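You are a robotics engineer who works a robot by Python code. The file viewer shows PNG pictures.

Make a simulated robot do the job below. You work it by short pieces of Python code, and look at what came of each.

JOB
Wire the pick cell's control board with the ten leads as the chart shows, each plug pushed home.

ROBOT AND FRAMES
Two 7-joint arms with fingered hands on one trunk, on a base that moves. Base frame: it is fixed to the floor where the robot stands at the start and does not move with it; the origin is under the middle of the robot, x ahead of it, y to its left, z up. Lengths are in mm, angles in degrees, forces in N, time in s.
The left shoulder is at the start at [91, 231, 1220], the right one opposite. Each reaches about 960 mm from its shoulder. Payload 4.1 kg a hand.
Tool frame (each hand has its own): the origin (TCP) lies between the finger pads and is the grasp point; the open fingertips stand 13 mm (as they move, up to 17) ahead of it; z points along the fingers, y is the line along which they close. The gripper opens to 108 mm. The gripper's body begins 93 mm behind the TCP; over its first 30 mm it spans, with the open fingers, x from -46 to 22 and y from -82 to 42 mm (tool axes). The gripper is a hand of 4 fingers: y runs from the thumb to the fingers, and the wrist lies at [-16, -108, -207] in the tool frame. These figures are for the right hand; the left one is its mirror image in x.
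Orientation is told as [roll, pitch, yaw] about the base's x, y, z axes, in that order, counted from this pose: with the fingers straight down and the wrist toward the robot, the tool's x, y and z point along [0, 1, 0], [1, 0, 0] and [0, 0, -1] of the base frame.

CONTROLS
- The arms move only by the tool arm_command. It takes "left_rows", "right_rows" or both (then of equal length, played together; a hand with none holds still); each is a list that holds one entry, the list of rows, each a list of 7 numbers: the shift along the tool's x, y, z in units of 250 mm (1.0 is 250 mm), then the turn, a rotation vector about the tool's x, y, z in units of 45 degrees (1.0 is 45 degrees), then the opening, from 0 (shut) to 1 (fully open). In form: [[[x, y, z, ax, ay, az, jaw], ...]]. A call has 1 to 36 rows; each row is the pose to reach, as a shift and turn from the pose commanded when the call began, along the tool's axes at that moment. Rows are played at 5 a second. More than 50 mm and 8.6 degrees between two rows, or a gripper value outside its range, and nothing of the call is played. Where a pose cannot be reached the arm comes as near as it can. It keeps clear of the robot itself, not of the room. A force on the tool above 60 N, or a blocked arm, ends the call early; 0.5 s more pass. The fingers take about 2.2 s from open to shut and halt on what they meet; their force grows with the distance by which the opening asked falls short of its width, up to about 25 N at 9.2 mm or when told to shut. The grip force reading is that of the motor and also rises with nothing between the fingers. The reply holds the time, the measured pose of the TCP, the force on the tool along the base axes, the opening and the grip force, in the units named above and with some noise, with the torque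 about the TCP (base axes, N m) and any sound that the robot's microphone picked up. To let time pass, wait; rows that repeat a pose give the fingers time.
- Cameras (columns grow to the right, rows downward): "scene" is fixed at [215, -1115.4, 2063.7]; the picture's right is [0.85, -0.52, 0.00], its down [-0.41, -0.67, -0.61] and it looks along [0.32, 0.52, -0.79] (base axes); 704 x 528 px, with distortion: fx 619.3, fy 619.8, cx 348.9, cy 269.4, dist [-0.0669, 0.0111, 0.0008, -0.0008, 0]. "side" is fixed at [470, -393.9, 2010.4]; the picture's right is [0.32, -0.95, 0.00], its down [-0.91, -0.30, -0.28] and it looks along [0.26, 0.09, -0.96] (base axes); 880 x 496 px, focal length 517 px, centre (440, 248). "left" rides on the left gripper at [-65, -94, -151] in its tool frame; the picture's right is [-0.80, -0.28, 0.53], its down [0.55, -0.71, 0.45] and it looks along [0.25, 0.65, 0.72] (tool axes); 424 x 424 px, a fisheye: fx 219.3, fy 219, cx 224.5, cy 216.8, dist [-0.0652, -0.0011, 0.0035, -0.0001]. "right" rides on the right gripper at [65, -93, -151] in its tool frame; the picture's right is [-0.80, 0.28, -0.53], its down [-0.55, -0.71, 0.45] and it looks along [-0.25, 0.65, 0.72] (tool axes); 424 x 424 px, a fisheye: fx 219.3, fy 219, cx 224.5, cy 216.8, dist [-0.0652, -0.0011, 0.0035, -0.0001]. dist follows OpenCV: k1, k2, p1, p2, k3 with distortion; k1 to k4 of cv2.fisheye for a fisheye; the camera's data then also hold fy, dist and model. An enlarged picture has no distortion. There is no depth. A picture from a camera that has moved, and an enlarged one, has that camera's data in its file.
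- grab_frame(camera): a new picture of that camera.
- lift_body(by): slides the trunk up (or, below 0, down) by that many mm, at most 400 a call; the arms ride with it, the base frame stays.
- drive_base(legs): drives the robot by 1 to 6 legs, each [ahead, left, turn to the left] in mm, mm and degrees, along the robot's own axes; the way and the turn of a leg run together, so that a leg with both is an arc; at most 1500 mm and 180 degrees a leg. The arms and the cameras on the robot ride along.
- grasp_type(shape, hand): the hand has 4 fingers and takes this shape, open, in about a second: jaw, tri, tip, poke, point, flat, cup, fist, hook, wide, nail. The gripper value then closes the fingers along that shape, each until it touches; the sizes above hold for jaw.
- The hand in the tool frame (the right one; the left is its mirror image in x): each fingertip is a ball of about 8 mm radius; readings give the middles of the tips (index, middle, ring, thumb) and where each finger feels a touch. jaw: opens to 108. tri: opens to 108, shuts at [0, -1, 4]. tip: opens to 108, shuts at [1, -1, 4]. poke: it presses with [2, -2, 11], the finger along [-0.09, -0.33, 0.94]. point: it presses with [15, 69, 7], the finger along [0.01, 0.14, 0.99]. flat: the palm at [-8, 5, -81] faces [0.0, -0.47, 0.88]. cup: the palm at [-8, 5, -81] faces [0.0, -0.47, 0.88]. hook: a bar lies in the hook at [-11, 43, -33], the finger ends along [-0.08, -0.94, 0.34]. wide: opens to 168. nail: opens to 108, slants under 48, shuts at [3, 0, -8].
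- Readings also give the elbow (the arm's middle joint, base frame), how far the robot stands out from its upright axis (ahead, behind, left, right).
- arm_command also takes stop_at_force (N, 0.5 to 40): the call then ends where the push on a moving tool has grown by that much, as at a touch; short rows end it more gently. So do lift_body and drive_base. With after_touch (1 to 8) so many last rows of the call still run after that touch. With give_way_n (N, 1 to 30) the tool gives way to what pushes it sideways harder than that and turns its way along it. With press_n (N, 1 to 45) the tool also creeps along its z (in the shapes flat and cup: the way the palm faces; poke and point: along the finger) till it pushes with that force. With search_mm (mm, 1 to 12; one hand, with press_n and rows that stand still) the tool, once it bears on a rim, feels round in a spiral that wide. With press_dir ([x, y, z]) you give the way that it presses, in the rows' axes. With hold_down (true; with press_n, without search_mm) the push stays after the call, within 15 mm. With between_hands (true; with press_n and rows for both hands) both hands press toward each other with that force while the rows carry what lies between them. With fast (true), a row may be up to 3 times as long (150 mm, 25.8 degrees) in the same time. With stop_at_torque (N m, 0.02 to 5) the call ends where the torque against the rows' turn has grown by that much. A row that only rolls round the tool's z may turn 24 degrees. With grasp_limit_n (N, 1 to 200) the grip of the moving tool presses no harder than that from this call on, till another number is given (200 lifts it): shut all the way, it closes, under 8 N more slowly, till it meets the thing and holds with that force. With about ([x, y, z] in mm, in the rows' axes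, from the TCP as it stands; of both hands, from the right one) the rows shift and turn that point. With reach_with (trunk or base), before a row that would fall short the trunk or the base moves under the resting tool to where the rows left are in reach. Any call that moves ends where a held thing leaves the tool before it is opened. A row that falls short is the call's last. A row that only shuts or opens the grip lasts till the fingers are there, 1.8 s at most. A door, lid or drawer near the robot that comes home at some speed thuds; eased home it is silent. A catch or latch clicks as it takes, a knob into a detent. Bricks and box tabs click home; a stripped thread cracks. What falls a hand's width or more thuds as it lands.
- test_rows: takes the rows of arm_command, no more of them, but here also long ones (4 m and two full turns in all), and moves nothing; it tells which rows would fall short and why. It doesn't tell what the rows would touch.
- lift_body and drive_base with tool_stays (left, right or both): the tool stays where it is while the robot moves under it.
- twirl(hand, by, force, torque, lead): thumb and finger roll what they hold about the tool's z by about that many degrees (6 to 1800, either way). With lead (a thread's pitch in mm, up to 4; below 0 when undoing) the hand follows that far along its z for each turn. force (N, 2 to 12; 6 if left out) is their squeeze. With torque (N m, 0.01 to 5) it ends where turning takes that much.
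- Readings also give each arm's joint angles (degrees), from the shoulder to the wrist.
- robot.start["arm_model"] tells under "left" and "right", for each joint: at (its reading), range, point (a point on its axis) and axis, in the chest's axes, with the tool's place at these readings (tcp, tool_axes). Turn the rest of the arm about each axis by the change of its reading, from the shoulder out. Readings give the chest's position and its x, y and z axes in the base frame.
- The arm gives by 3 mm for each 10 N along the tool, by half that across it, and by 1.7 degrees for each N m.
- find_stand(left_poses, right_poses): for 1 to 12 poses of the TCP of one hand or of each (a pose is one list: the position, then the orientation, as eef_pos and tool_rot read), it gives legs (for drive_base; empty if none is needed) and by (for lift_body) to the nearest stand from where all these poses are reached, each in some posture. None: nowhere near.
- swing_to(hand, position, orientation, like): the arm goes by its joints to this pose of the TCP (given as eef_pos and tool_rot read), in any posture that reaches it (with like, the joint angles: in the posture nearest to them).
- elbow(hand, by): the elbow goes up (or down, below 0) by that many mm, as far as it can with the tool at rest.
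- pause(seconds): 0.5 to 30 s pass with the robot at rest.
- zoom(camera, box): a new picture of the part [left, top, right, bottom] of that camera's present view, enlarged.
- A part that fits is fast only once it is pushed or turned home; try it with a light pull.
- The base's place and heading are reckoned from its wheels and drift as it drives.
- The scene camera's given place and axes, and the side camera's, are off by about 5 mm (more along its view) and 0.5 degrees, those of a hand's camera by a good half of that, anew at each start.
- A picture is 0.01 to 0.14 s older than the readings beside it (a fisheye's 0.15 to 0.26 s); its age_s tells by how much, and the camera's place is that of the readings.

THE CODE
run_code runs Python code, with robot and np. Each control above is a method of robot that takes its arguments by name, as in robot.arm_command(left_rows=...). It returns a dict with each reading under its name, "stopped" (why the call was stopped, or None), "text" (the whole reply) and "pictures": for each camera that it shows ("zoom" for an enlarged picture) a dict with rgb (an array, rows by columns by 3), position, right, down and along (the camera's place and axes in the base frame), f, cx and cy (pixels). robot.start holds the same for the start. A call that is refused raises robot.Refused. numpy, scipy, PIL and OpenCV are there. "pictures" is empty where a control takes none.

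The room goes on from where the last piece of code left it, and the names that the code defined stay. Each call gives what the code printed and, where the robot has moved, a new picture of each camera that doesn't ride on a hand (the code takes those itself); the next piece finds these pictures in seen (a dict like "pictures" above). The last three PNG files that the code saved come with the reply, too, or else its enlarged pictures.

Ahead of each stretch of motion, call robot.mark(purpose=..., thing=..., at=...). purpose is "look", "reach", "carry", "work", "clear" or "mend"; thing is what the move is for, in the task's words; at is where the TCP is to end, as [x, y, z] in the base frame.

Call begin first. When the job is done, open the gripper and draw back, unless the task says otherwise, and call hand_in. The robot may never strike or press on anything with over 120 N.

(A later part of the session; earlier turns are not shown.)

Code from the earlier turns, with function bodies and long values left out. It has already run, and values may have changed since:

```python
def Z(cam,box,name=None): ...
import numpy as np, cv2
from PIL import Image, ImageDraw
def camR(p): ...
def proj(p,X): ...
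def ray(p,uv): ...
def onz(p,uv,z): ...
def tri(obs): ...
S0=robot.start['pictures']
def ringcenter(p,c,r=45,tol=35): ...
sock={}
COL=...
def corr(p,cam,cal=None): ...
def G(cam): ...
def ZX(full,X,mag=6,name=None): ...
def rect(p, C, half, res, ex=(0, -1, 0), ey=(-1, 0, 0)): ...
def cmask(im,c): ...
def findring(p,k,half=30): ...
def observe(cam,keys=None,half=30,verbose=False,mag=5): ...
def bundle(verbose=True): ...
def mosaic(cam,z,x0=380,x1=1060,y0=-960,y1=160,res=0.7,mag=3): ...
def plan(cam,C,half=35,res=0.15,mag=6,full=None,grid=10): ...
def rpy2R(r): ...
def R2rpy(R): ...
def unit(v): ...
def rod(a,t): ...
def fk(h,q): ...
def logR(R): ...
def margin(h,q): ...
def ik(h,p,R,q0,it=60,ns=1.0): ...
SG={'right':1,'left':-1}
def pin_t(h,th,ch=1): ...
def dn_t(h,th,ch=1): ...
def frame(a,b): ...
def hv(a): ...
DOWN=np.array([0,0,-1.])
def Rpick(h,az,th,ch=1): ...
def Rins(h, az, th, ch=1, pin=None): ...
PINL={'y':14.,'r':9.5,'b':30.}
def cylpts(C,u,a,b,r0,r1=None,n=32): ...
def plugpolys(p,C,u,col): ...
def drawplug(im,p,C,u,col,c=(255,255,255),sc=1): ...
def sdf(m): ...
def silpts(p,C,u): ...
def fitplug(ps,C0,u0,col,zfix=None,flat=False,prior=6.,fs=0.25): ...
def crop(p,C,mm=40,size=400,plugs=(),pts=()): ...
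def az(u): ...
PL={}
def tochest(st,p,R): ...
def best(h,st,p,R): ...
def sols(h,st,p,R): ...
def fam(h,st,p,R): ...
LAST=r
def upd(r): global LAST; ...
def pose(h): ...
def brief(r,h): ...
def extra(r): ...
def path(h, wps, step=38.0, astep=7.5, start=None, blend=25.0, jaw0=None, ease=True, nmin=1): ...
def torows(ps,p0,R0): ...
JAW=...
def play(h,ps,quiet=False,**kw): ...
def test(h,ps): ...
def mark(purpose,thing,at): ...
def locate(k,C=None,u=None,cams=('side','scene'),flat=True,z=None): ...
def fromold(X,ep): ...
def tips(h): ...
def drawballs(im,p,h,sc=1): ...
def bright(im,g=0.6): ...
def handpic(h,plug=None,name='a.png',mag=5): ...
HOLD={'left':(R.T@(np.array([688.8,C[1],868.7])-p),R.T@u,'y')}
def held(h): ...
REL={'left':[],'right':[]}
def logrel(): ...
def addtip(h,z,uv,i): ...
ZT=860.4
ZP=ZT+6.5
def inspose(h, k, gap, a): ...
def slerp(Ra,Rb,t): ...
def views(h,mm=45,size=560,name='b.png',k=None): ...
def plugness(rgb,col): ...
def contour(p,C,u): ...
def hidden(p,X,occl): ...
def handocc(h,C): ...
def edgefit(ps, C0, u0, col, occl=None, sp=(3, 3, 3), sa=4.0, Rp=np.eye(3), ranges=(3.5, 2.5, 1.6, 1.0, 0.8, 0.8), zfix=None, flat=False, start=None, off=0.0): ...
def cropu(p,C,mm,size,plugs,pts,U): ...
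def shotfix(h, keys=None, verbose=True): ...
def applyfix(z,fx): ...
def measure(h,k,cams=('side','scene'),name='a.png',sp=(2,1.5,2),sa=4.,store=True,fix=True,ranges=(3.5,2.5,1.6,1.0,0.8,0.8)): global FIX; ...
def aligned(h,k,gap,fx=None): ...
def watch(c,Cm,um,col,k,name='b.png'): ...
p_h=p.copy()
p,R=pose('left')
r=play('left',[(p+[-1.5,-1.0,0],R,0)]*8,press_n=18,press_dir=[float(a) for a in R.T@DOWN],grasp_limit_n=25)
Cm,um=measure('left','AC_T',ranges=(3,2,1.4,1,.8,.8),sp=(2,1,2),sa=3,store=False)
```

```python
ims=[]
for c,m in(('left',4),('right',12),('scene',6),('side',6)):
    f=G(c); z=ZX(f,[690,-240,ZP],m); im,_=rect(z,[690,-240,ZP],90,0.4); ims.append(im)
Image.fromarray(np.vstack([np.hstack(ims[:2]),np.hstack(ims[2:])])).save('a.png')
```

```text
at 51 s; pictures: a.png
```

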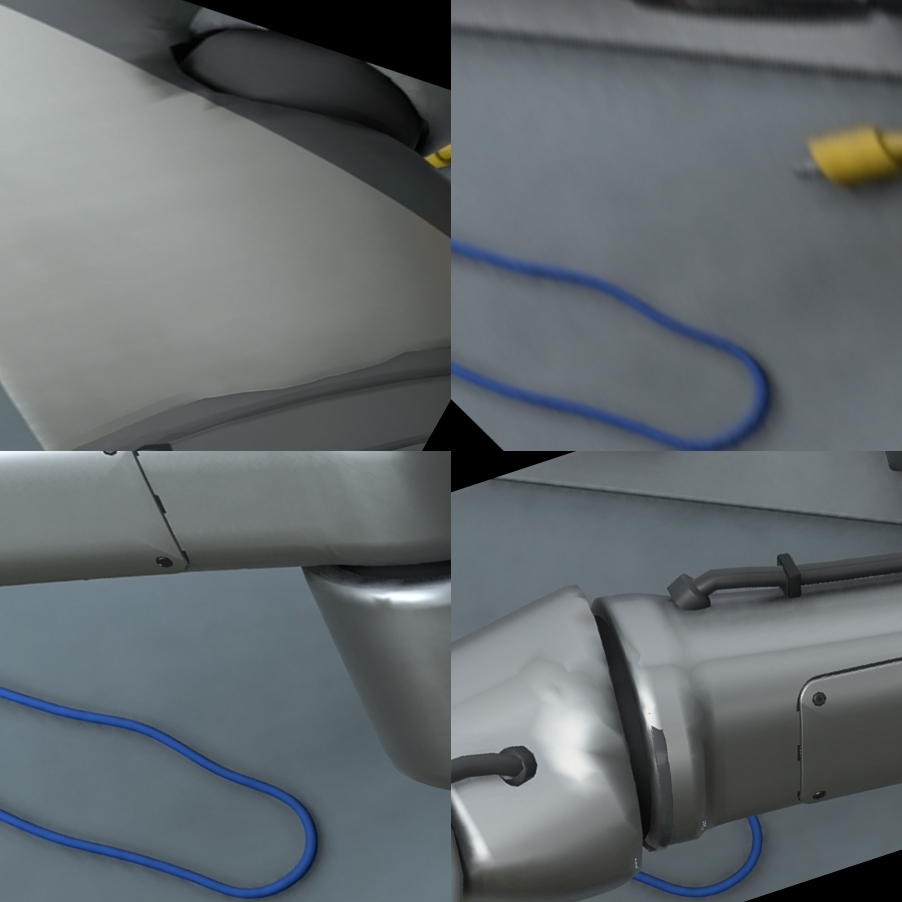

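```python
EB=unit((sock['BELT']-sock['LD_P'])*[1,1,0]); NB=np.array([-EB[1],EB[0],0]); OB=sock['AC_P']*[1,1,0]
print(EB,NB,az(NB))
s0=corr(S0['side'],'side'); ims=[]
for z in(sock['AC_P'][2],sock['GATE'][2],ZT+6):
    im,_=rect(s0,OB+EB*60+NB*50+[0,0,z],(450,130),0.6,ex=EB,ey=-NB); im=im.copy()
    for a in range(-350,520,50):
        for b in range(-50,170,50): cv2.circle(im,(int((a-60+450)/0.6),int((130-(b-50))/0.6)),3 if (a or b) else 6,(0,255,0),-1)
    ims.append(im)
Image.fromarray(np.vstack(ims)).save('a.png')
print({k:np.round([(v-OB)@EB,(v-OB)@NB]).tolist() for k,v in sock.items()})
sc=corr(S0['scene'],'scene')
for a,b in(((413,0),(433,24)),((748,125),(598,186)),((655,205),(545,306)),((418,113),(420,145))): print(tri([(s0,a),(sc,b)]))
```

```text
[-0.1 -1.   0. ] [ 1.  -0.1  0. ] -6.455338263673806
{'LD_P': [-285.0, 105.0], 'LD_F': [-243.0, 105.0], 'CL_P': [-171.0, 105.0], 'CL_F': [-129.0, 105.0], 'CL_T': [-87.0, 105.0], 'GATE': [6.0, 105.0], 'TILE': [101.0, 105.0], 'PUMP': [196.0, 105.0], 'VALVE': [291.0, 105.0], 'BELT': [385.0, 105.0], 'PS_A': [-226.0, -0.0], 'PS_B': [-184.0, -0.0], 'PS_C': [-142.0, -0.0], 'AC_P': [0.0, 0.0], 'AC_T': [42.0, 0.0], 'IN_A': [84.0, 0.0], 'IN_B': [126.0, 0.0], 'OUT_A': [168.0, 0.0], 'OUT_B': [210.0, 0.0], 'OUT_C': [252.0, 0.0]}
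(array([1027.1, -170.3, 1331.8]), [0.11091004470330415, 0.11091004470309482])
(array([ 977.9, -712.6, 1323. ]), [0.6160661167931114, 0.6160661167933581])
(array([ 984.6, -714.7,  958.8]), [6.08739747647504, 6.08739747647488])
(array([1038.8, -159.3,  969.8]), [2.5559741690274786, 2.5559741690274547])
at 51 s; pictures: a.png
```

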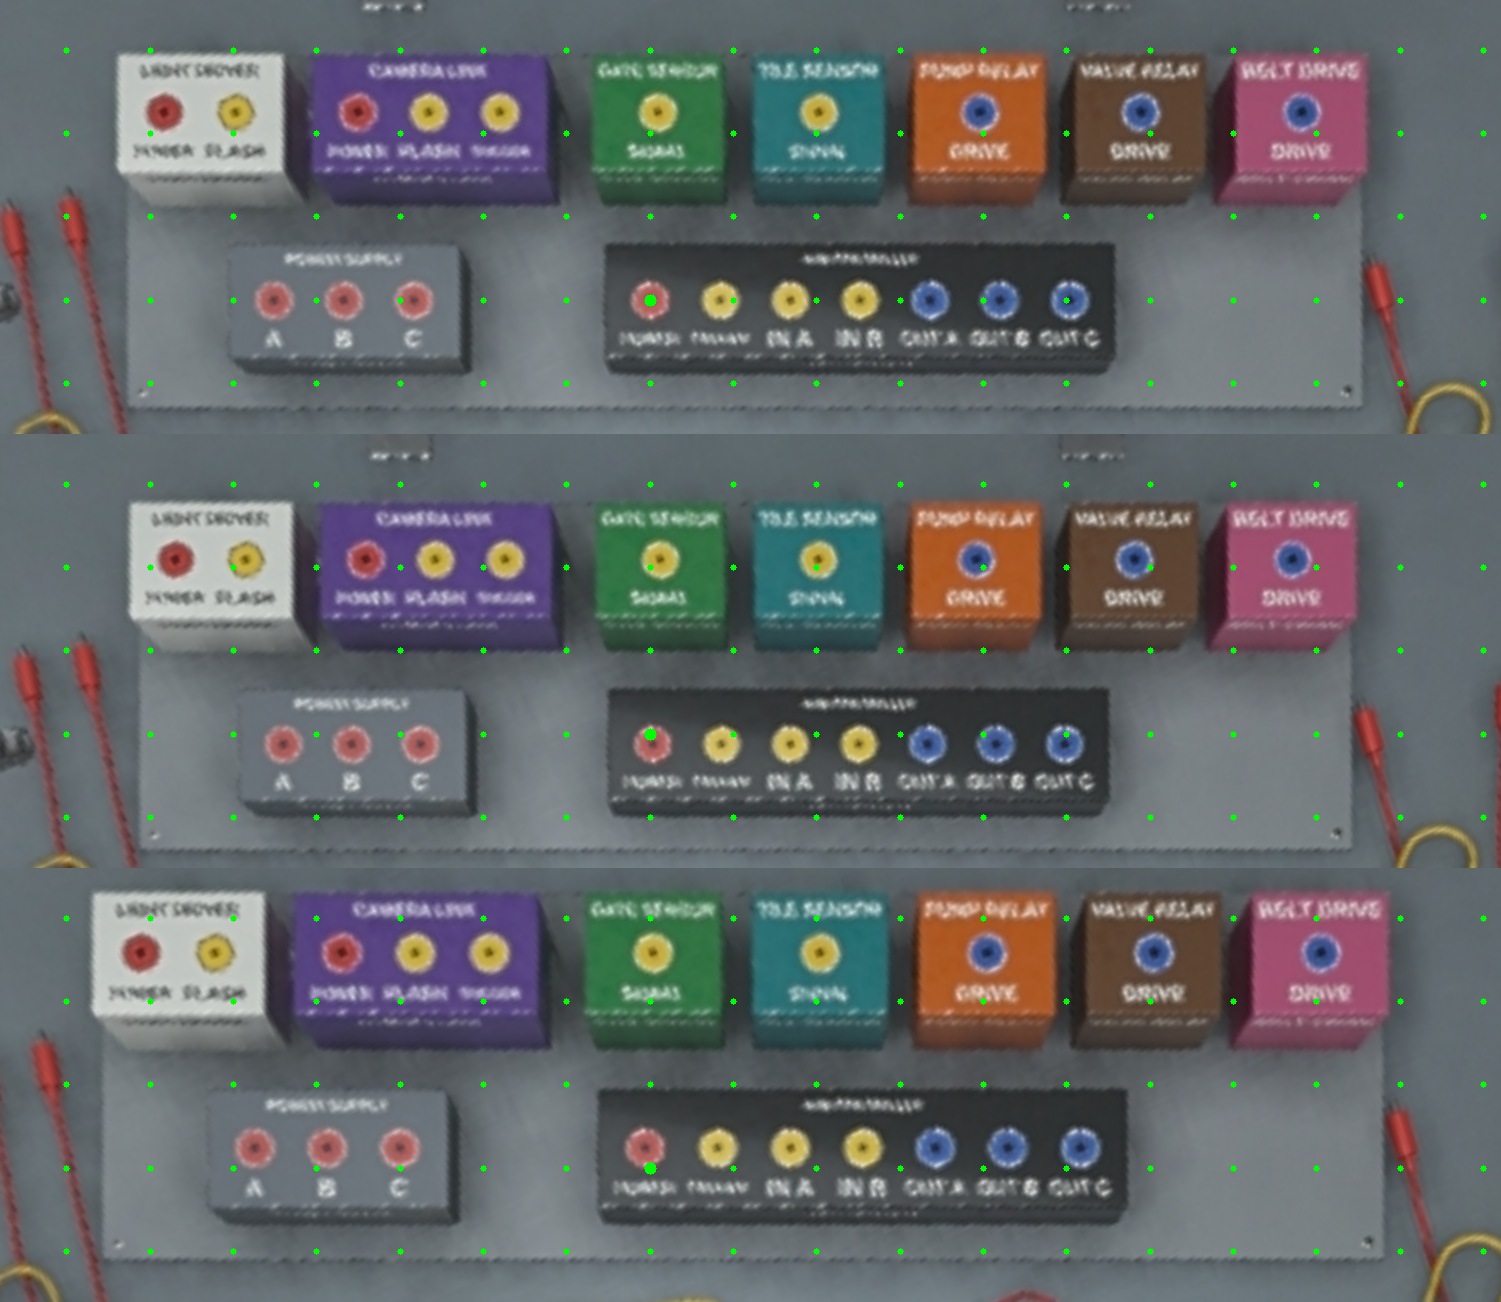

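```python
lib8 = r'''
def boxes():
    zf=sock['AC_P'][2]; zb=sock['GATE'][2]
    B={'table':(-2000,2000,-2000,2000,0,ZT),'plate':(-328,440,-55,150,0,ZT+6),'PS':(-253,-115,-34,34,0,zf),'AC':(-27,279,-34,34,0,zf),'chart':(-225,350,195,205,880,1335)}
    for k,(a,b) in {'LD':(-312,-216),'CL':(-198,-60),'GATE':(-33,45),'TILE':(62,140),'PUMP':(157,235),'VALVE':(252,330),'BELT':(346,424)}.items(): B['m'+k]=(a,b,71,139,0,zb)
    for k in DONE:
        e,n=(sock[k]-OB)@EB,(sock[k]-OB)@NB; B['plug'+k]=(e-6,e+6,n-6,n+6,0,sock[k][2]+37)
    return B
def handballs(h,jaw=21):
    d=(jaw-21)/2; S=[]
    def chain(name,pts):
        for a,b in zip(pts[:-1],pts[1:]):
            for t in np.linspace(0,1,4): S.append((name,np.array(a)*(1-t)+np.array(b)*t))
    S.append(('itip',np.array([0,18+d,4.5,8]))); S.append(('ttip',np.array([1,-18.5-d,3.5,8.5])))
    chain('index',[(-2,26+d,-11,9.5),(-5,37+d/2,-38,10),(-10,30,-82,12)])
    chain('thumb',[(2,-28-d,-18,10),(3,-42-d/2,-48,13),(0,-50,-85,19),(5,-55,-120,22)])
    chain('middle',[(9,-4,-51,8),(9,4,-36,9.5),(9,32,-39,10),(9,30,-85,12)])
    chain('ring',[(27,-7,-60,8),(27,1,-42,9.5),(28,29,-41,10),(32,27,-85,12)])
    for x in(-8,12,32): chain('palm',[(x,27,-92,14),(x,-10,-108,17),(x,-45,-130,20)])
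    chain('wrist',[(14,-62,-146,42),(16,-85,-176,48),(16,-108,-207,55),(16,-145,-255,55)])
    chain('cam',[(-65,-94,-151,19),(-55,-105,-165,16),(-30,-90,-175,12)])
    A=np.array([s[1] for s in S]); A[:,0]*=-SG[h]; return [s[0] for s in S],A
def clear(h,ps,show=4,skip=(),jaw=None):
    if isinstance(ps,tuple): ps=[ps]
    B=boxes(); best={}
    for i,w in enumerate(ps):
        names,A=handballs(h,jaw or max(w[2] if len(w)>2 else 21,13)); X=w[0]+A[:,:3]@w[1].T; L=np.c_[(X-OB)@EB,(X-OB)@NB,X[:,2]]
        for k,b in B.items():
            if k in skip: continue
            lo=np.array(b[0::2]); hi=np.array(b[1::2]); q=np.maximum(lo-L,L-hi); d=np.linalg.norm(np.maximum(q,0),axis=1)+np.minimum(q.max(1),0)-A[:,3]
            for j in np.where(d<25)[0]:
                if k=='table' and names[j] in('itip','ttip'): continue
                key=(names[j],k)
                if key not in best or d[j]<best[key][0]: best[key]=(d[j],i)
    s=sorted(best.items(),key=lambda a:a[1][0])
    if show: print('clear:',', '.join(f'{a[0]}/{a[1]} {v[0]:.0f}@{v[1]}' for a,v in s[:show]))
    return s[0][1][0] if s else 25.
def locate2(k,C=None,u=None,cams=('side','scene'),z=None,fixh=None,sp=(4,4,4),sa=6.,ranges=(5,3.5,2.5,1.6,1.0,0.8),flat=True,mag=None):
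    C0,u0=PL[k] if C is None else (np.array(C,float),hv(u) if np.isscalar(u) else u); col=k[0].lower(); C0=np.array(C0); 
    if z is not None: C0[2]=z
    ps=[]
    for c in cams:
        f=G(c); d=np.linalg.norm(C0-f['position']); ps.append(ZX(f,C0,6 if c in('side','scene') else float(np.clip(d/45,4,14))))
    C,uu,info,U=edgefit(ps,C0,u0,col,None,sp=sp,sa=sa,ranges=ranges,zfix=z,flat=flat); PL[k]=(C,uu)
    print(k,C,'az',round(az(uu),1),'el',round(np.degrees(np.arcsin(uu[2])),1),info)
    return np.hstack([bright(cropu(p,C,45,400,[(C,uu,col)],[],a),0.8) for p,a in zip(ps,U)])
PC=np.array([0.3,0,4.2])
def pickpose(h,k,th=37,back=2.0,roll=1.5,zc=None):
    C,u=PL[k]; u=hv(az(u)); R=rod(u,np.radians(roll*SG[h]))@Rpick(h,az(u),th); pc=PC*[-SG[h],1,1]
    g=C-back*u; g[2]=(ZT if zc is None else zc)+8.3
    return g-R@pc,R
'''
open('/workdir/lib8.py','w').write(lib8); exec(lib8); DONE=['AC_T']
o=observe('right',half=20,mag=9); print({k:np.round(v[:2],1).tolist() for k,v in o.items()}); e=bundle()
Image.fromarray(locate2('Y2b',C=[718,-312,ZP],u=103,cams=('right','left'),z=ZP)).save('a.png')
for th in(37,43,50):
    pp,Rp=pickpose('left','Y2b',th); print(th); clear('left',(pp,Rp,21),6)
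clear('left',(pose('left')[0],pose('left')[1],13),6)
```

```text
{'GATE': [-1.3, 0.6], 'TILE': [-1.3, 0.7], 'PUMP': [-1.2, 0.8], 'VALVE': [-1.3, 0.7], 'BELT': [-1.2, 1.0], 'IN_A': [-0.8, 0.9], 'OUT_A': [-0.9, 0.8], 'OUT_B': [-0.9, 0.7], 'OUT_C': [-0.8, 0.8]}
side [-1.36, 0.43, -2.34, -0.13, -0.18, -0.1] rms 0.06 max 0.1 n 20
scene [1.81, -2.38, -2.3, -0.22, 0.22, -0.21] rms 0.06 max 0.12 n 20
left [0.18, 3.0, -3.49, -0.0, 0.23, 0.08] rms 0.07 max 0.21 n 102
right [0.9, -0.95, -8.0, 0.15, -0.04, 0.19] rms 0.08 max 0.13 n 19
ep [-1.2 10.3  0.3] AC_P [ 803.5 -356.6  907.7] BELT [ 864.3 -751.4  927.7] LD_P [939.8 -85.3 927.7] sd [0.7 0.6] [0.8 0.8]
shots max [0.93, 0.89, 0.87, 0.1, 0.1, 0.08]
Y2b [ 717.5 -313.2  867. ] az 101.9 el -0.0 {'n': [54, 13], 'rms': 0.21, 'tipsd': [0.28, 0.18, 0.13]}
37
clear: index/AC -5@0, palm/AC 0@0, index/plate 2@0, middle/AC 4@0, index/table 7@0, itip/plate 10@0
43
clear: index/AC -3@0, index/plate 4@0, middle/AC 7@0, index/table 8@0, palm/AC 9@0, itip/plate 10@0
50
clear: index/AC -0@0, index/plate 5@0, middle/AC 10@0, itip/plate 10@0, index/table 10@0, thumb/table 16@0
clear: ttip/plugAC_T -6@0, ttip/AC -1@0, itip/AC 0@0, itip/plugAC_T 5@0, thumb/plugAC_T 10@0, index/AC 12@0
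at 51 s; pictures: a.png
```

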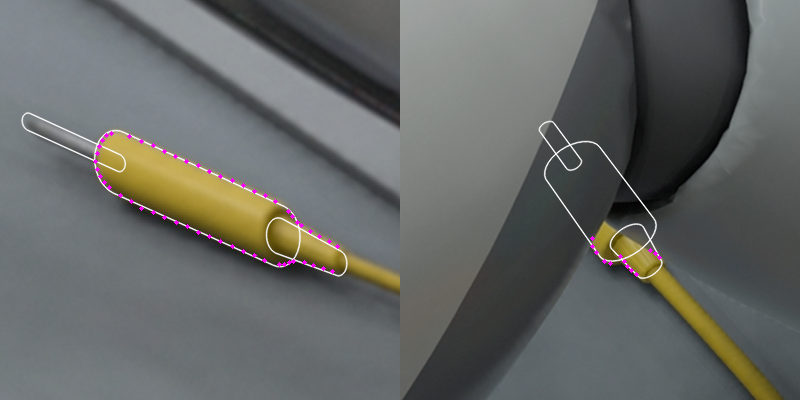

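```python
lib9 = r'''
def pickpose(h,k,th=37,back=3.5,roll=1.5,zc=None,dyaw=0):
    C,u=PL[k]; u=hv(az(u)); a=az(u)+dyaw; R=rod(hv(a),np.radians(roll*SG[h]))@Rpick(h,a,th); pc=PC*[-SG[h],1,1]
    g=C-back*u; g[2]=(ZT if zc is None else zc)+8.3
    return g-R@pc,R
def release(h,jaw=24):
    p,R=pose(h); return [(p+[0,0,1.5],R,jaw),(p+[0,0,3],R,jaw),(p+[0,0,6],R,jaw)]
def drawhand(im,z,h,jaw=21):
    p,R=pose(h); n,A=handballs(h,jaw)
    for a in A:
        T=p+R@a[:3]; v=unit(T-z['position']); F=frame(v,[0.1,0.2,1]); t=np.linspace(0,2*np.pi,30)[:,None]
        q=proj(z,T+a[3]*(np.cos(t)*F[:,1]+np.sin(t)*F[:,2])); cv2.polylines(im,[np.int32((q-0.5)*16)],True,(0,255,0),1,cv2.LINE_AA,4)
    return im
'''
open('/workdir/lib9.py','w').write(lib9); exec(lib9)
p,R=pose('left'); pp,Rp=pickpose('left','Y2b',38,dyaw=-8); clear('left',(pp,Rp,21))
rel=release('left')
mark('clear','yellow lead plug',p+[-15,5,55])
ps=rel+path('left',[(p+[-8,2,35],R,24),(p+[-35,20,62],slerp(R,Rp,0.25),24),(pp+[0,0,75],slerp(R,Rp,0.9),22),(pp+[0,0,35],Rp,21)],start=rel[-1][:2],jaw0=24); ps+=[ps[-1]]*2
clear('left',ps[5:],6); test('left',ps)
r=play('left',ps[:7],quiet=True)
mark('reach','yellow lead second plug',pp)
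p0,R0=ps[6][:2]; r=upd(robot.arm_command(left_rows=[torows(ps[7:],p0,R0)])); JAW['left']=21; brief(r,'left'); extra(r)
p,R=pose('left'); z=ZX(G('side'),p-R[:,2]*60,4); Image.fromarray(np.vstack([z['rgb'],drawhand(z['rgb'].copy(),z,'left')])).save('b.png')
Image.fromarray(locate2('Y2b',cams=('left','right'),z=ZP,sp=(2,2,2),sa=3,ranges=(3,2,1.4,1,.8))).save('a.png')
def checkplug(k,cams=('side','scene')):
    C0=sock[k]+[0,0,13]; col=COL[k]; ps=[ZX(G(c),C0,6 if c in('side','scene') else 10) for c in cams]
    C,u,info,U=edgefit(ps,C0,DOWN,col,None,sp=(1,1,3),sa=3,ranges=(3,2,1.4,1,.8)); print(k,'off',C-C0,'lean',np.degrees(u[:2]),info)
    return np.hstack([bright(cropu(p,C0,32,400,[(C0,DOWN,col)],[],a),0.8) for p,a in zip(ps,U)])
Image.fromarray(checkplug('AC_T',('side','scene','right'))).save('c.png')
```

```text
clear: index/AC 2@0, index/plate 3@0, index/table 7@0, palm/AC 7@0
clear: index/AC 13@14, ttip/plugAC_T 21@0
test: every row is in reach
left fingertips at the last pose, as now bent (base frame): [[726.0, -318.0, 895.0], [719.0, -366.0, 946.0], [717.0, -361.0, 964.0], [707.0, -320.0, 897.0]]
left t 56.3 pos [719.8, -321.5, 899.5] rot [52.1, -1.1, 4.0] F [0.1, 0.7, -0.2] T [-0.02, 0.0, 0.01] open 22.9 grip 0.1 q [97, 22, -110, 77, -119, 98, -109]  
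  > left_mean force: [-0.01, 0.39, -0.32]
  > right_mean force: [0.06, 0.05, -0.11]
  > left joints allow a turn about the tool's z of: [50.0, -70.0]
Y2b [ 720.2 -312.3  866.9] az 103.7 el -0.0 {'n': [53, 38], 'rms': 0.12, 'tipsd': [0.29, 0.21, 0.13]}
AC_T off [-0.3 -0.3  0.4] lean [-2.2 -2.9] {'n': [18, 37, 8], 'rms': 0.12, 'tipsd': [0.48, 0.48, 0.29]}
at 56 s; pictures: scene, side, b.png, a.png, c.png
```

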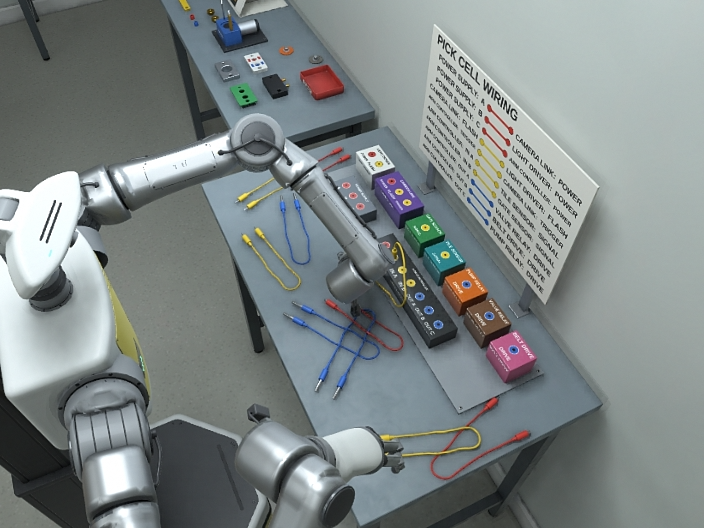

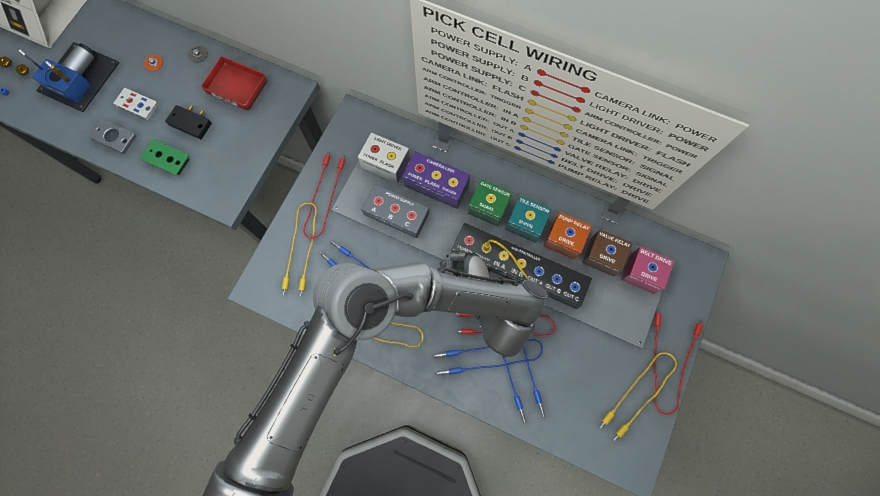

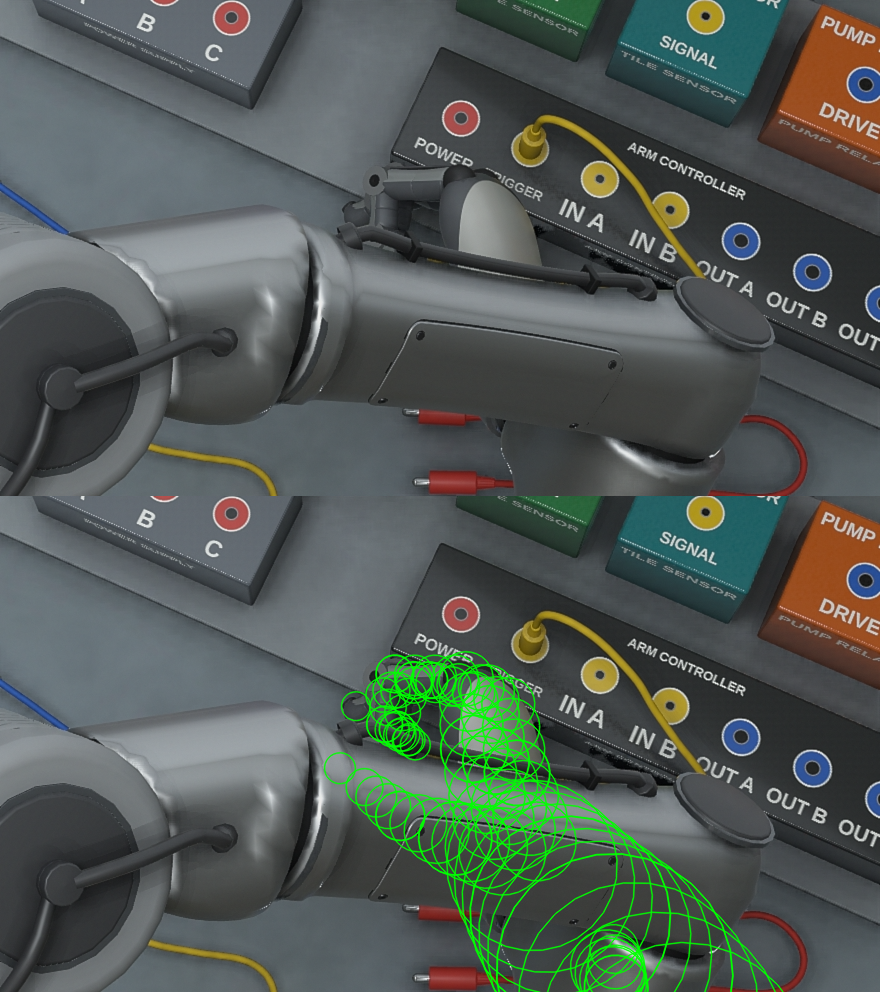

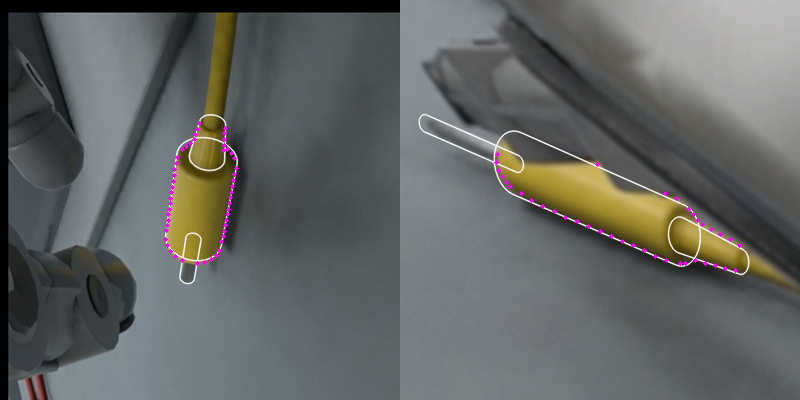

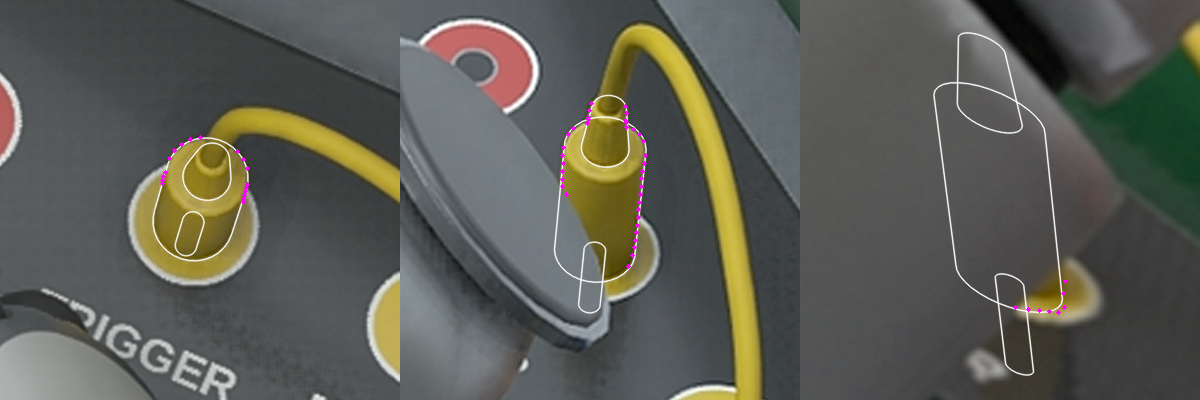

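```python
lib10 = r'''
def tdown(R): return [float(a) for a in R.T@DOWN]
def descend(h,k,jaw=21,**kw):
    pp,Rp=pickpose(h,k,**kw); ps=path(h,[(pp+[0,0,3],Rp,jaw)],step=11,astep=4); ps+=[ps[-1]]
    r=play(h,ps,quiet=True,stop_at_force=6); brief(r,h); print(' miss',pose(h)[0]-pp-[0,0,3],'touch',r.get(h+'_touch')); return pp,Rp
def seat(h,pp,Rp,jaw=21,n=5):
    p,R=pose(h); d=pp-p; d[2]=min(0,d[2]+1.5)
    r=play(h,[(p+d,R,jaw)]*n,quiet=True,press_n=3,press_dir=tdown(R)); brief(r,h)
    print(' tips z',tips(h)[[0,3],2]-ZT,'touch',r.get(h+'_touch'),'mean',r.get(h+'_mean force')); return r
def pinch(h,k,th=37):
    p,R=pose(h); r=play(h,[(p,R,0)]*2,quiet=True,press_n=3,press_dir=tdown(R),grasp_limit_n=6); brief(r,h)
    print(' touch',r.get(h+'_touch'),'tips',[r[h+'_fingertips'][i] for i in(0,3)])
    p,R=pose(h); C,u=PL[k]; c=R.T@(C-p); t=r.get(h+'_touch')
    if t and t[0] and t[3]: c[1]=(t[0][1]+t[3][1])/2
    HOLD[h]=(c,R.T@hv(az(u)),k[0].lower()); print(' hold',c,np.round(HOLD[h][1],3).tolist()); return r
def lift(h,dz=30,lim=None):
    p,R=pose(h); zs=[2,6,12,20,28]; zs=[z for z in zs if z<dz]+list(np.arange(38,dz,11))+[dz,dz]
    r=play(h,[(p+[0,0,d],R,0) for d in zs],quiet=True,**({'grasp_limit_n':lim} if lim else {})); brief(r,h); print(' touch',r.get(h+'_touch'),'tips',[r[h+'_fingertips'][i] for i in(0,3)]); return r
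'''
open('/workdir/lib10.py','w').write(lib10); exec(lib10)
pp,Rp=descend('left','Y2b',th=38,dyaw=-9)
r=seat('left',pp,Rp)
_=handpic('left',(*PL['Y2b'],'y'))
```

```text
left t 57.7 pos [721.2, -318.3, 873.5] rot [51.9, -1.3, 4.5] F [-0.7, -0.6, -0.5] T [-0.03, -0.02, 0.01] open 23.3 grip 0.1 q [95, 20, -111, 75, -120, 97, -108]  
 miss [-0.1  0.9 -0.5] touch None
left t 59.0 pos [722.4, -319.8, 871.0] rot [52.0, -1.4, 4.5] F [0.0, -0.2, 5.0] T [0.06, 0.11, 0.02] open 23.4 grip 0.0 q [95, 20, -111, 75, -120, 97, -108]  
 tips z [8.  9.1] touch [None, None, None, [-3.4, -22.6, 12.8]] mean [0.22, 0.0, 1.45]
at 59 s; pictures: scene, side, a.png
```

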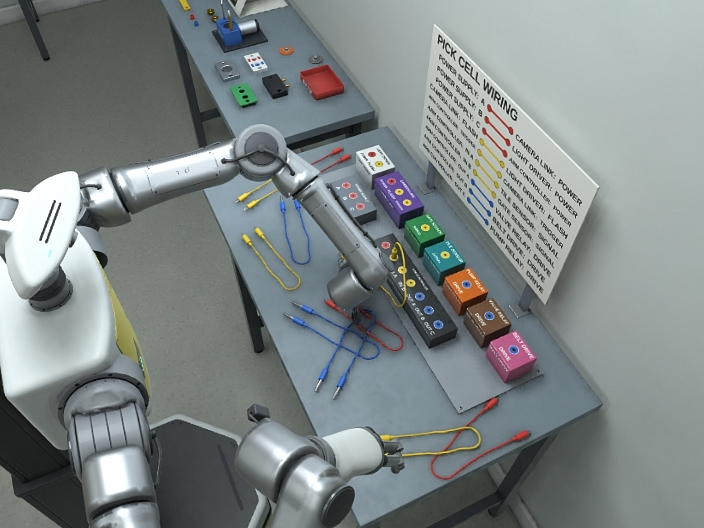

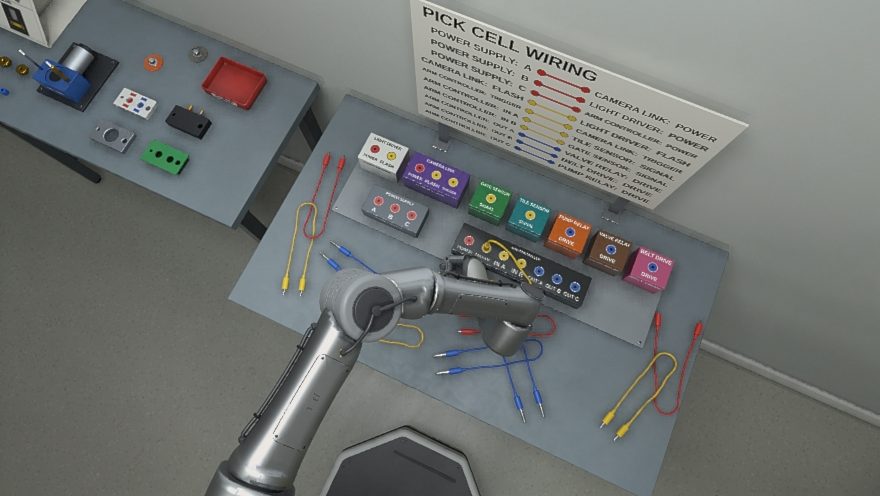

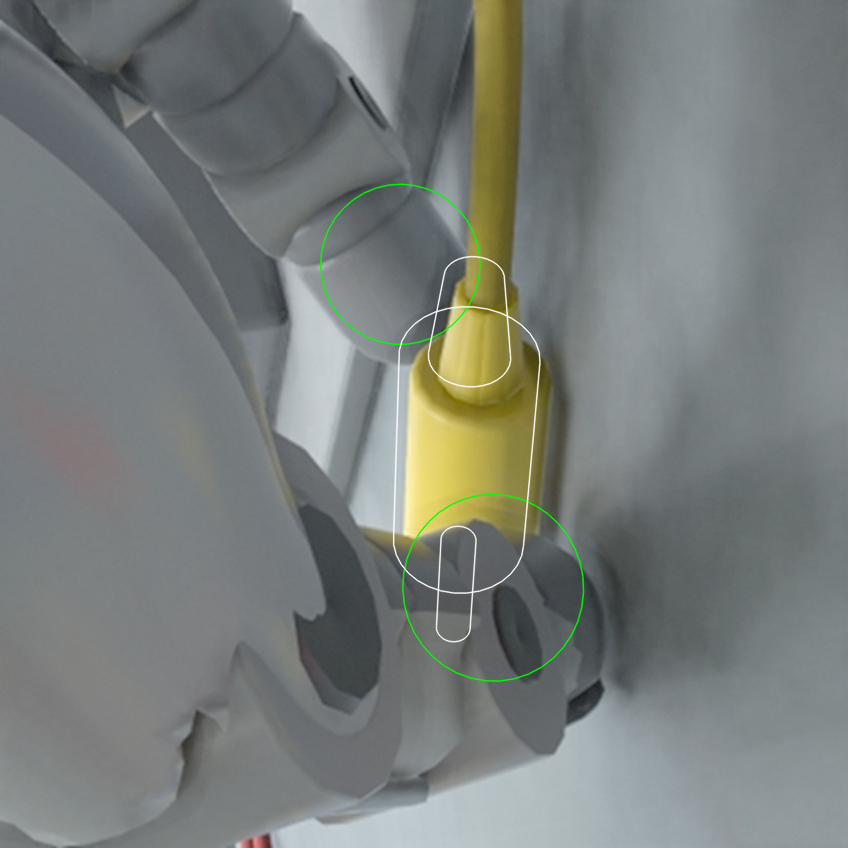

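```python
logrel(); print(REL['left'][-1][0],np.round(REL['left'][-1][1],3).tolist()); print(np.round(REL['left'][3][1],3).tolist())
r=pinch('left','Y2b')
logrel(); print(REL['left'][-1][0],np.round(REL['left'][-1][1],3).tolist())
mark('carry','yellow lead plug to CAMERA LINK: TRIGGER',sock['CL_T']+[0,0,45])
r=lift('left',38)
logrel(); print(REL['left'][-1][0],np.round(REL['left'][-1][1],3).tolist())
print([np.round(a[0],1).tolist() for a in REL['right']])
views('left')
```

```text
[ -65.6  -96.  -150.6] [[-0.797, -0.284, 0.533], [0.55, -0.706, 0.447], [0.249, 0.649, 0.719]]
[[-0.799, -0.28, 0.533], [0.547, -0.707, 0.448], [0.251, 0.649, 0.718]]
left t 60.9 pos [720.0, -319.5, 871.1] rot [52.0, -1.3, 4.5] F [-0.3, -0.7, 2.5] T [0.03, 0.06, -0.01] open 5.7 grip 5.7 q [95, 20, -111, 75, -120, 97, -108]  
 touch [[-1.1, 5.5, 3.7], None, None, [-1.9, -10.2, 7.9]] tips [[-2.1, 11.1, 4.2], [0.4, -12.9, 4.5]]
 hold [ 1.1 -2.3  8.2] [0.611, -0.161, 0.776]
[ -64.9  -92.9 -153.1] [[-0.798, -0.284, 0.531], [0.549, -0.706, 0.447], [0.248, 0.649, 0.719]]
left t 62.8 pos [721.1, -320.1, 908.7] rot [51.9, -1.5, 4.5] F [0.1, -0.5, -0.6] T [-0.01, 0.02, -0.01] open 6.1 grip 3.0 q [98, 22, -110, 78, -118, 98, -109]  
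 touch [[-1.7, 6.5, 4.5], None, None, [-0.7, -6.5, 5.8]] tips [[-0.6, 12.6, 5.7], [0.4, -12.9, 4.5]]
[ -64.9  -94.3 -152.4] [[-0.798, -0.285, 0.531], [0.549, -0.706, 0.447], [0.248, 0.649, 0.719]]
[[65.1, -95.6, -151.1], [65.4, -95.8, -150.9], [65.1, -95.6, -151.1], [65.1, -95.8, -151.0], [65.1, -95.6, -151.2], [65.9, -93.5, -151.9], [65.9, -93.4, -151.9], [65.9, -93.5, -151.8]]
at 63 s; pictures: scene, side, b.png
```

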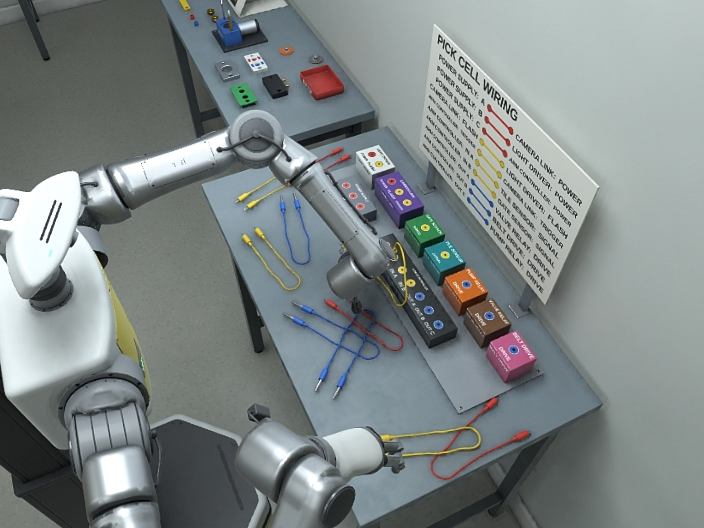

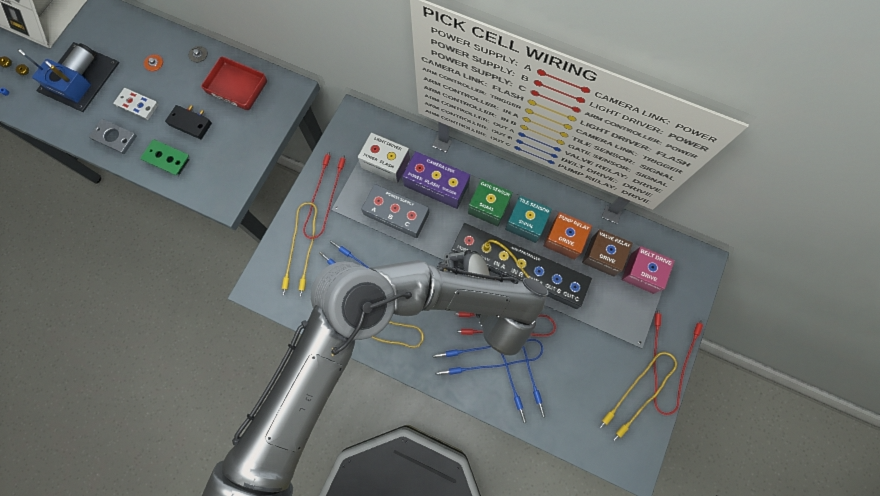

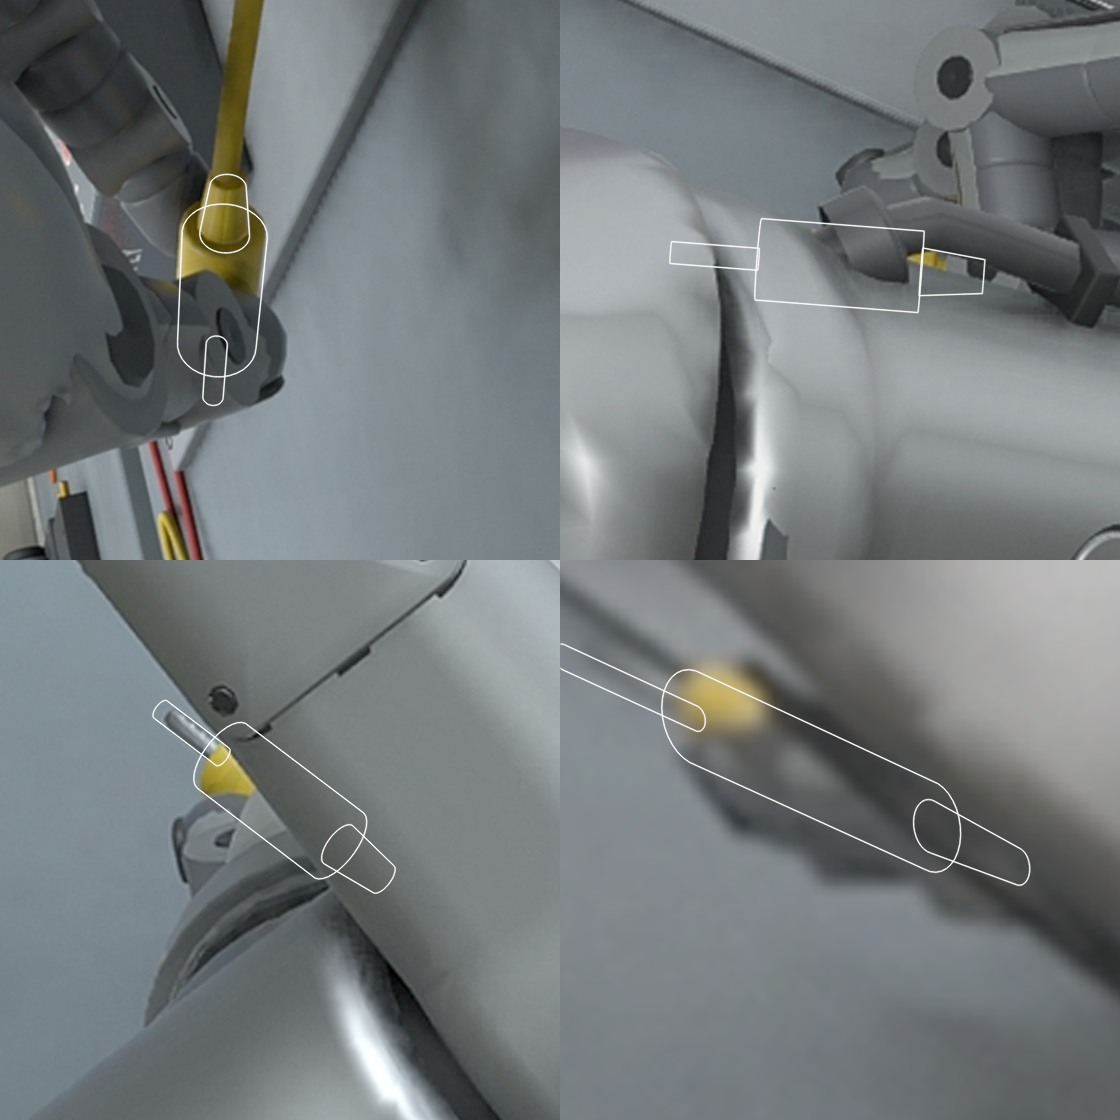

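```python
print(G('right')['raw']['position'],LAST['right_eef_pos'])
lib11 = r'''
def rawpose(h): return np.array(LAST[h+'_eef_pos'],float),rpy2R(LAST[h+'_tool_rot'])
PCACHE={}
def pose(h):
    key=(LAST['t'],id(LAST))
    if h in PCACHE and PCACHE[h][0]==key: return PCACHE[h][1].copy(),PCACHE[h][2].copy()
    raw=robot.grab_frame(camera=h)['pictures'][h]; p,R=rawpose(h); u_,s_,vt=np.linalg.svd(camR(raw)); Rc=u_@vt
    REL[h].append((R.T@(raw['position']-p),Rc@R))
    nom=np.array([-65,-94,-151.]) if h=='left' else np.array([65,-93,-151.])
    t=np.clip(np.mean([a[0] for a in REL[h]],0),nom-0.5,nom+0.5); u_,s_,vt=np.linalg.svd(np.mean([a[1] for a in REL[h]],0))
    R=Rc.T@(u_@vt); p=raw['position']-R@t; PCACHE[h]=(key,p,R); return p.copy(),R.copy()
def hover(h,k,a,gap=12,via=None,up=45,lim=16,step=38):
    p,R=pose(h); ph,Rh=inspose(h,k,gap,a); top=max(p[2],ph[2])
    if via is None: wps=[(np.r_[p[:2]*0.85+ph[:2]*0.15,top+up*0.4],slerp(R,Rh,0.25),0),(np.r_[p[:2]*0.15+ph[:2]*0.85,top+up*0.7],slerp(R,Rh,0.9),0)]
    else: wps=[(np.array(v[:3],float),slerp(R,Rh,v[3]),0) for v in via]
    ps=path(h,wps+[(ph,Rh,0)],step=step); ps+=[ps[-1]]*2; clear(h,ps); t=test(h,ps)
    if 'every row is in reach' not in t['text']: return None
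    r=play(h,ps,quiet=True,grasp_limit_n=lim); brief(r,h); print(' touch',r.get(h+'_touch'),r.get('heard')); return r
def watch(c,Cm,um,col,k,name='b.png',mm=24):
    T=Cm+um*(10+PINL[col]); f=G(c); z=ZX(f,T,float(np.clip(np.linalg.norm(T-f['position'])/30,5,20)) if c in('left','right') else 6)
    im=bright(np.hstack([crop(z,T,mm,500),crop(z,T,mm,500,[(Cm,um,col)],[sock[k]])]))
    if name: Image.fromarray(im).save(name)
    return im
'''
open('/workdir/lib11.py','w').write(lib11); exec(lib11)
print(pose('left')[0],rawpose('left')[0])
c,ut,col=HOLD['left']; HOLD['left']=(np.array([0.8,-1,7.]),unit([0.611,-0.13,0.776]),col)
r=hover('left','CL_T',-15,via=[(740,-260,965,0.2),(810,-190,1000,0.6),(890,-245,1000,0.95)])
Cm,um=measure('left','CL_T',sa=2.5)
_=watch('right',Cm,um,'y','CL_T')
```

```text
[ 308.2 -777.1 1302.6] [393.4, -852.8, 1150.5]
[ 721.2 -320.7  909.2] [ 721.1 -320.1  908.7]
clear: index/AC 22@0
test: every row is in reach
left fingertips at the last pose, as now bent (base frame): [[923.0, -269.0, 971.0], [872.0, -268.0, 1012.0], [853.0, -262.0, 1008.0], [911.0, -291.0, 968.0]]
left t 66.8 pos [913.7, -279.2, 971.7] rot [-38.1, -7.7, 65.7] F [0.5, -0.3, 0.1] T [0.01, -0.01, -0.01] open 4.5 grip 7.2 q [89, 42, -92, 74, -138, 76, -34]  
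 touch [[-1.9, 7.3, 5.8], None, None, [-2.4, -5.7, 5.1]] None
shot 2 shift [-1.8 -0.2  0.3] rot [0.02, 0.06, 0.0] res 0.01
plug in tool [-1.9 -3.7  6. ] theta 42.5 side -5.5 {'n': [26, 23, 25], 'rms': 0.18, 'tipsd': [0.95, 0.62, 0.33]}
tip - socket [-2.  -0.5 13.2] lean xy deg [-3.1  3.6]
at 67 s; pictures: scene, side, a.png, b.png
```

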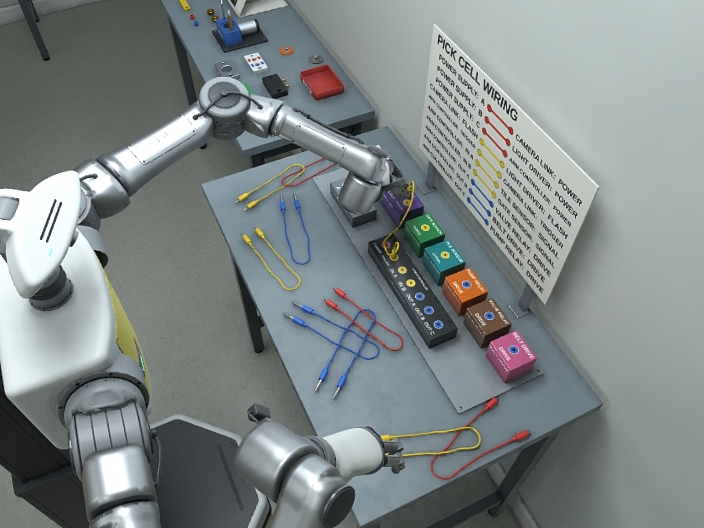

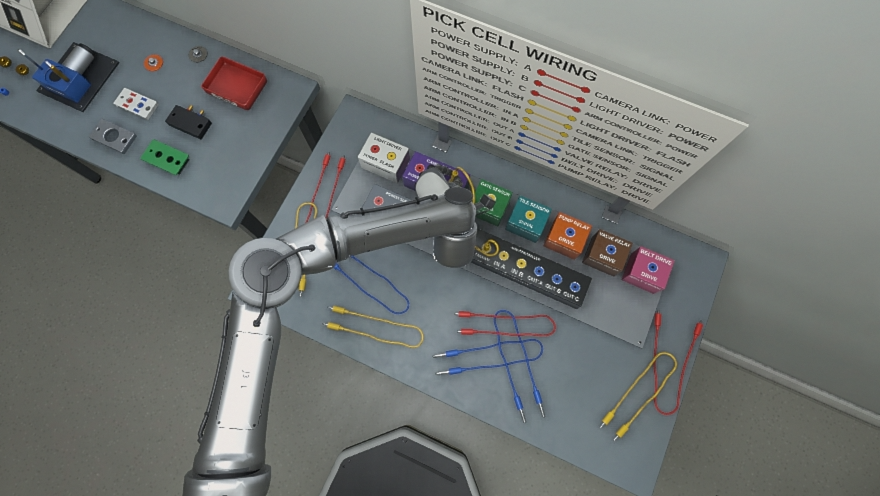

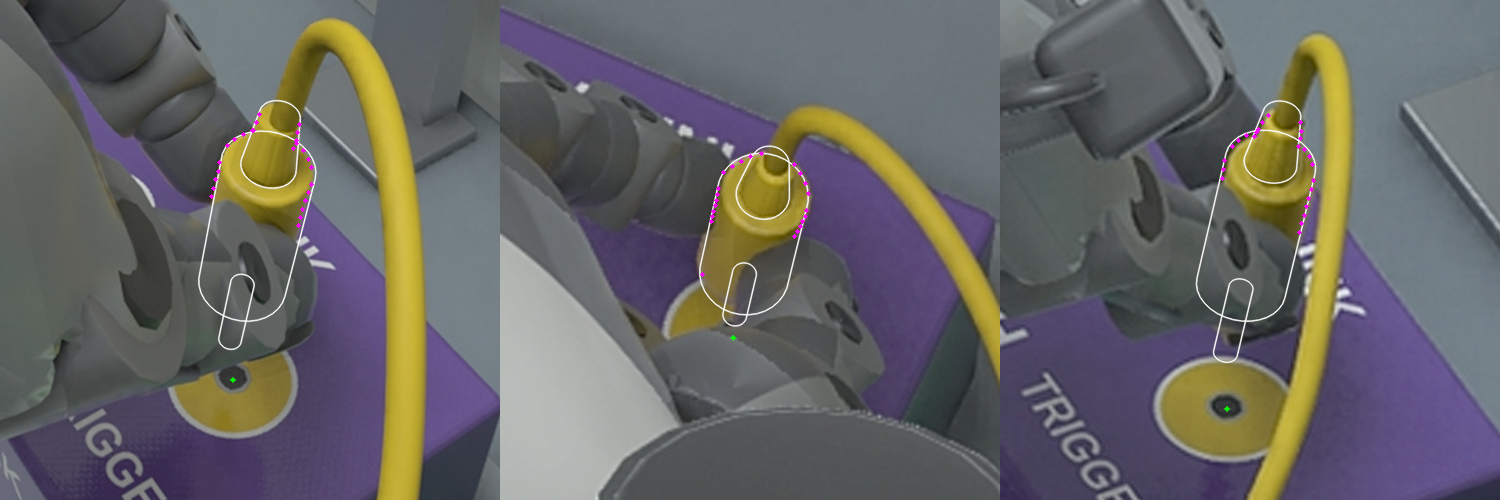

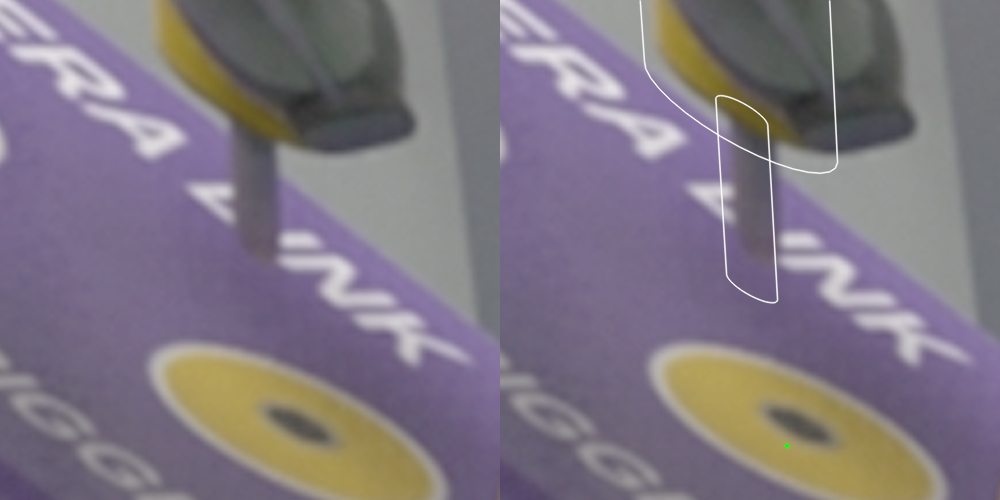

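```python
f=G('left'); im=cv2.resize(f['rgb'],None,fx=2,fy=2,interpolation=cv2.INTER_CUBIC)
for k in sock:
    a=proj(f,sock[k])[0]*2; cv2.circle(im,(int(a[0]),int(a[1])),3,(0,255,0),-1)
Image.fromarray(im).save('a.png'); print(f['position'],pose('left')[0],rawpose('left')[0])
Z('scene',[340,170,450,290],'b.png')
```

```text
[ 826.7 -369.4 1117.1] [ 915.3 -278.9  971.6] [ 913.7 -279.2  971.7]
at 67 s; pictures: a.png, b.png
```

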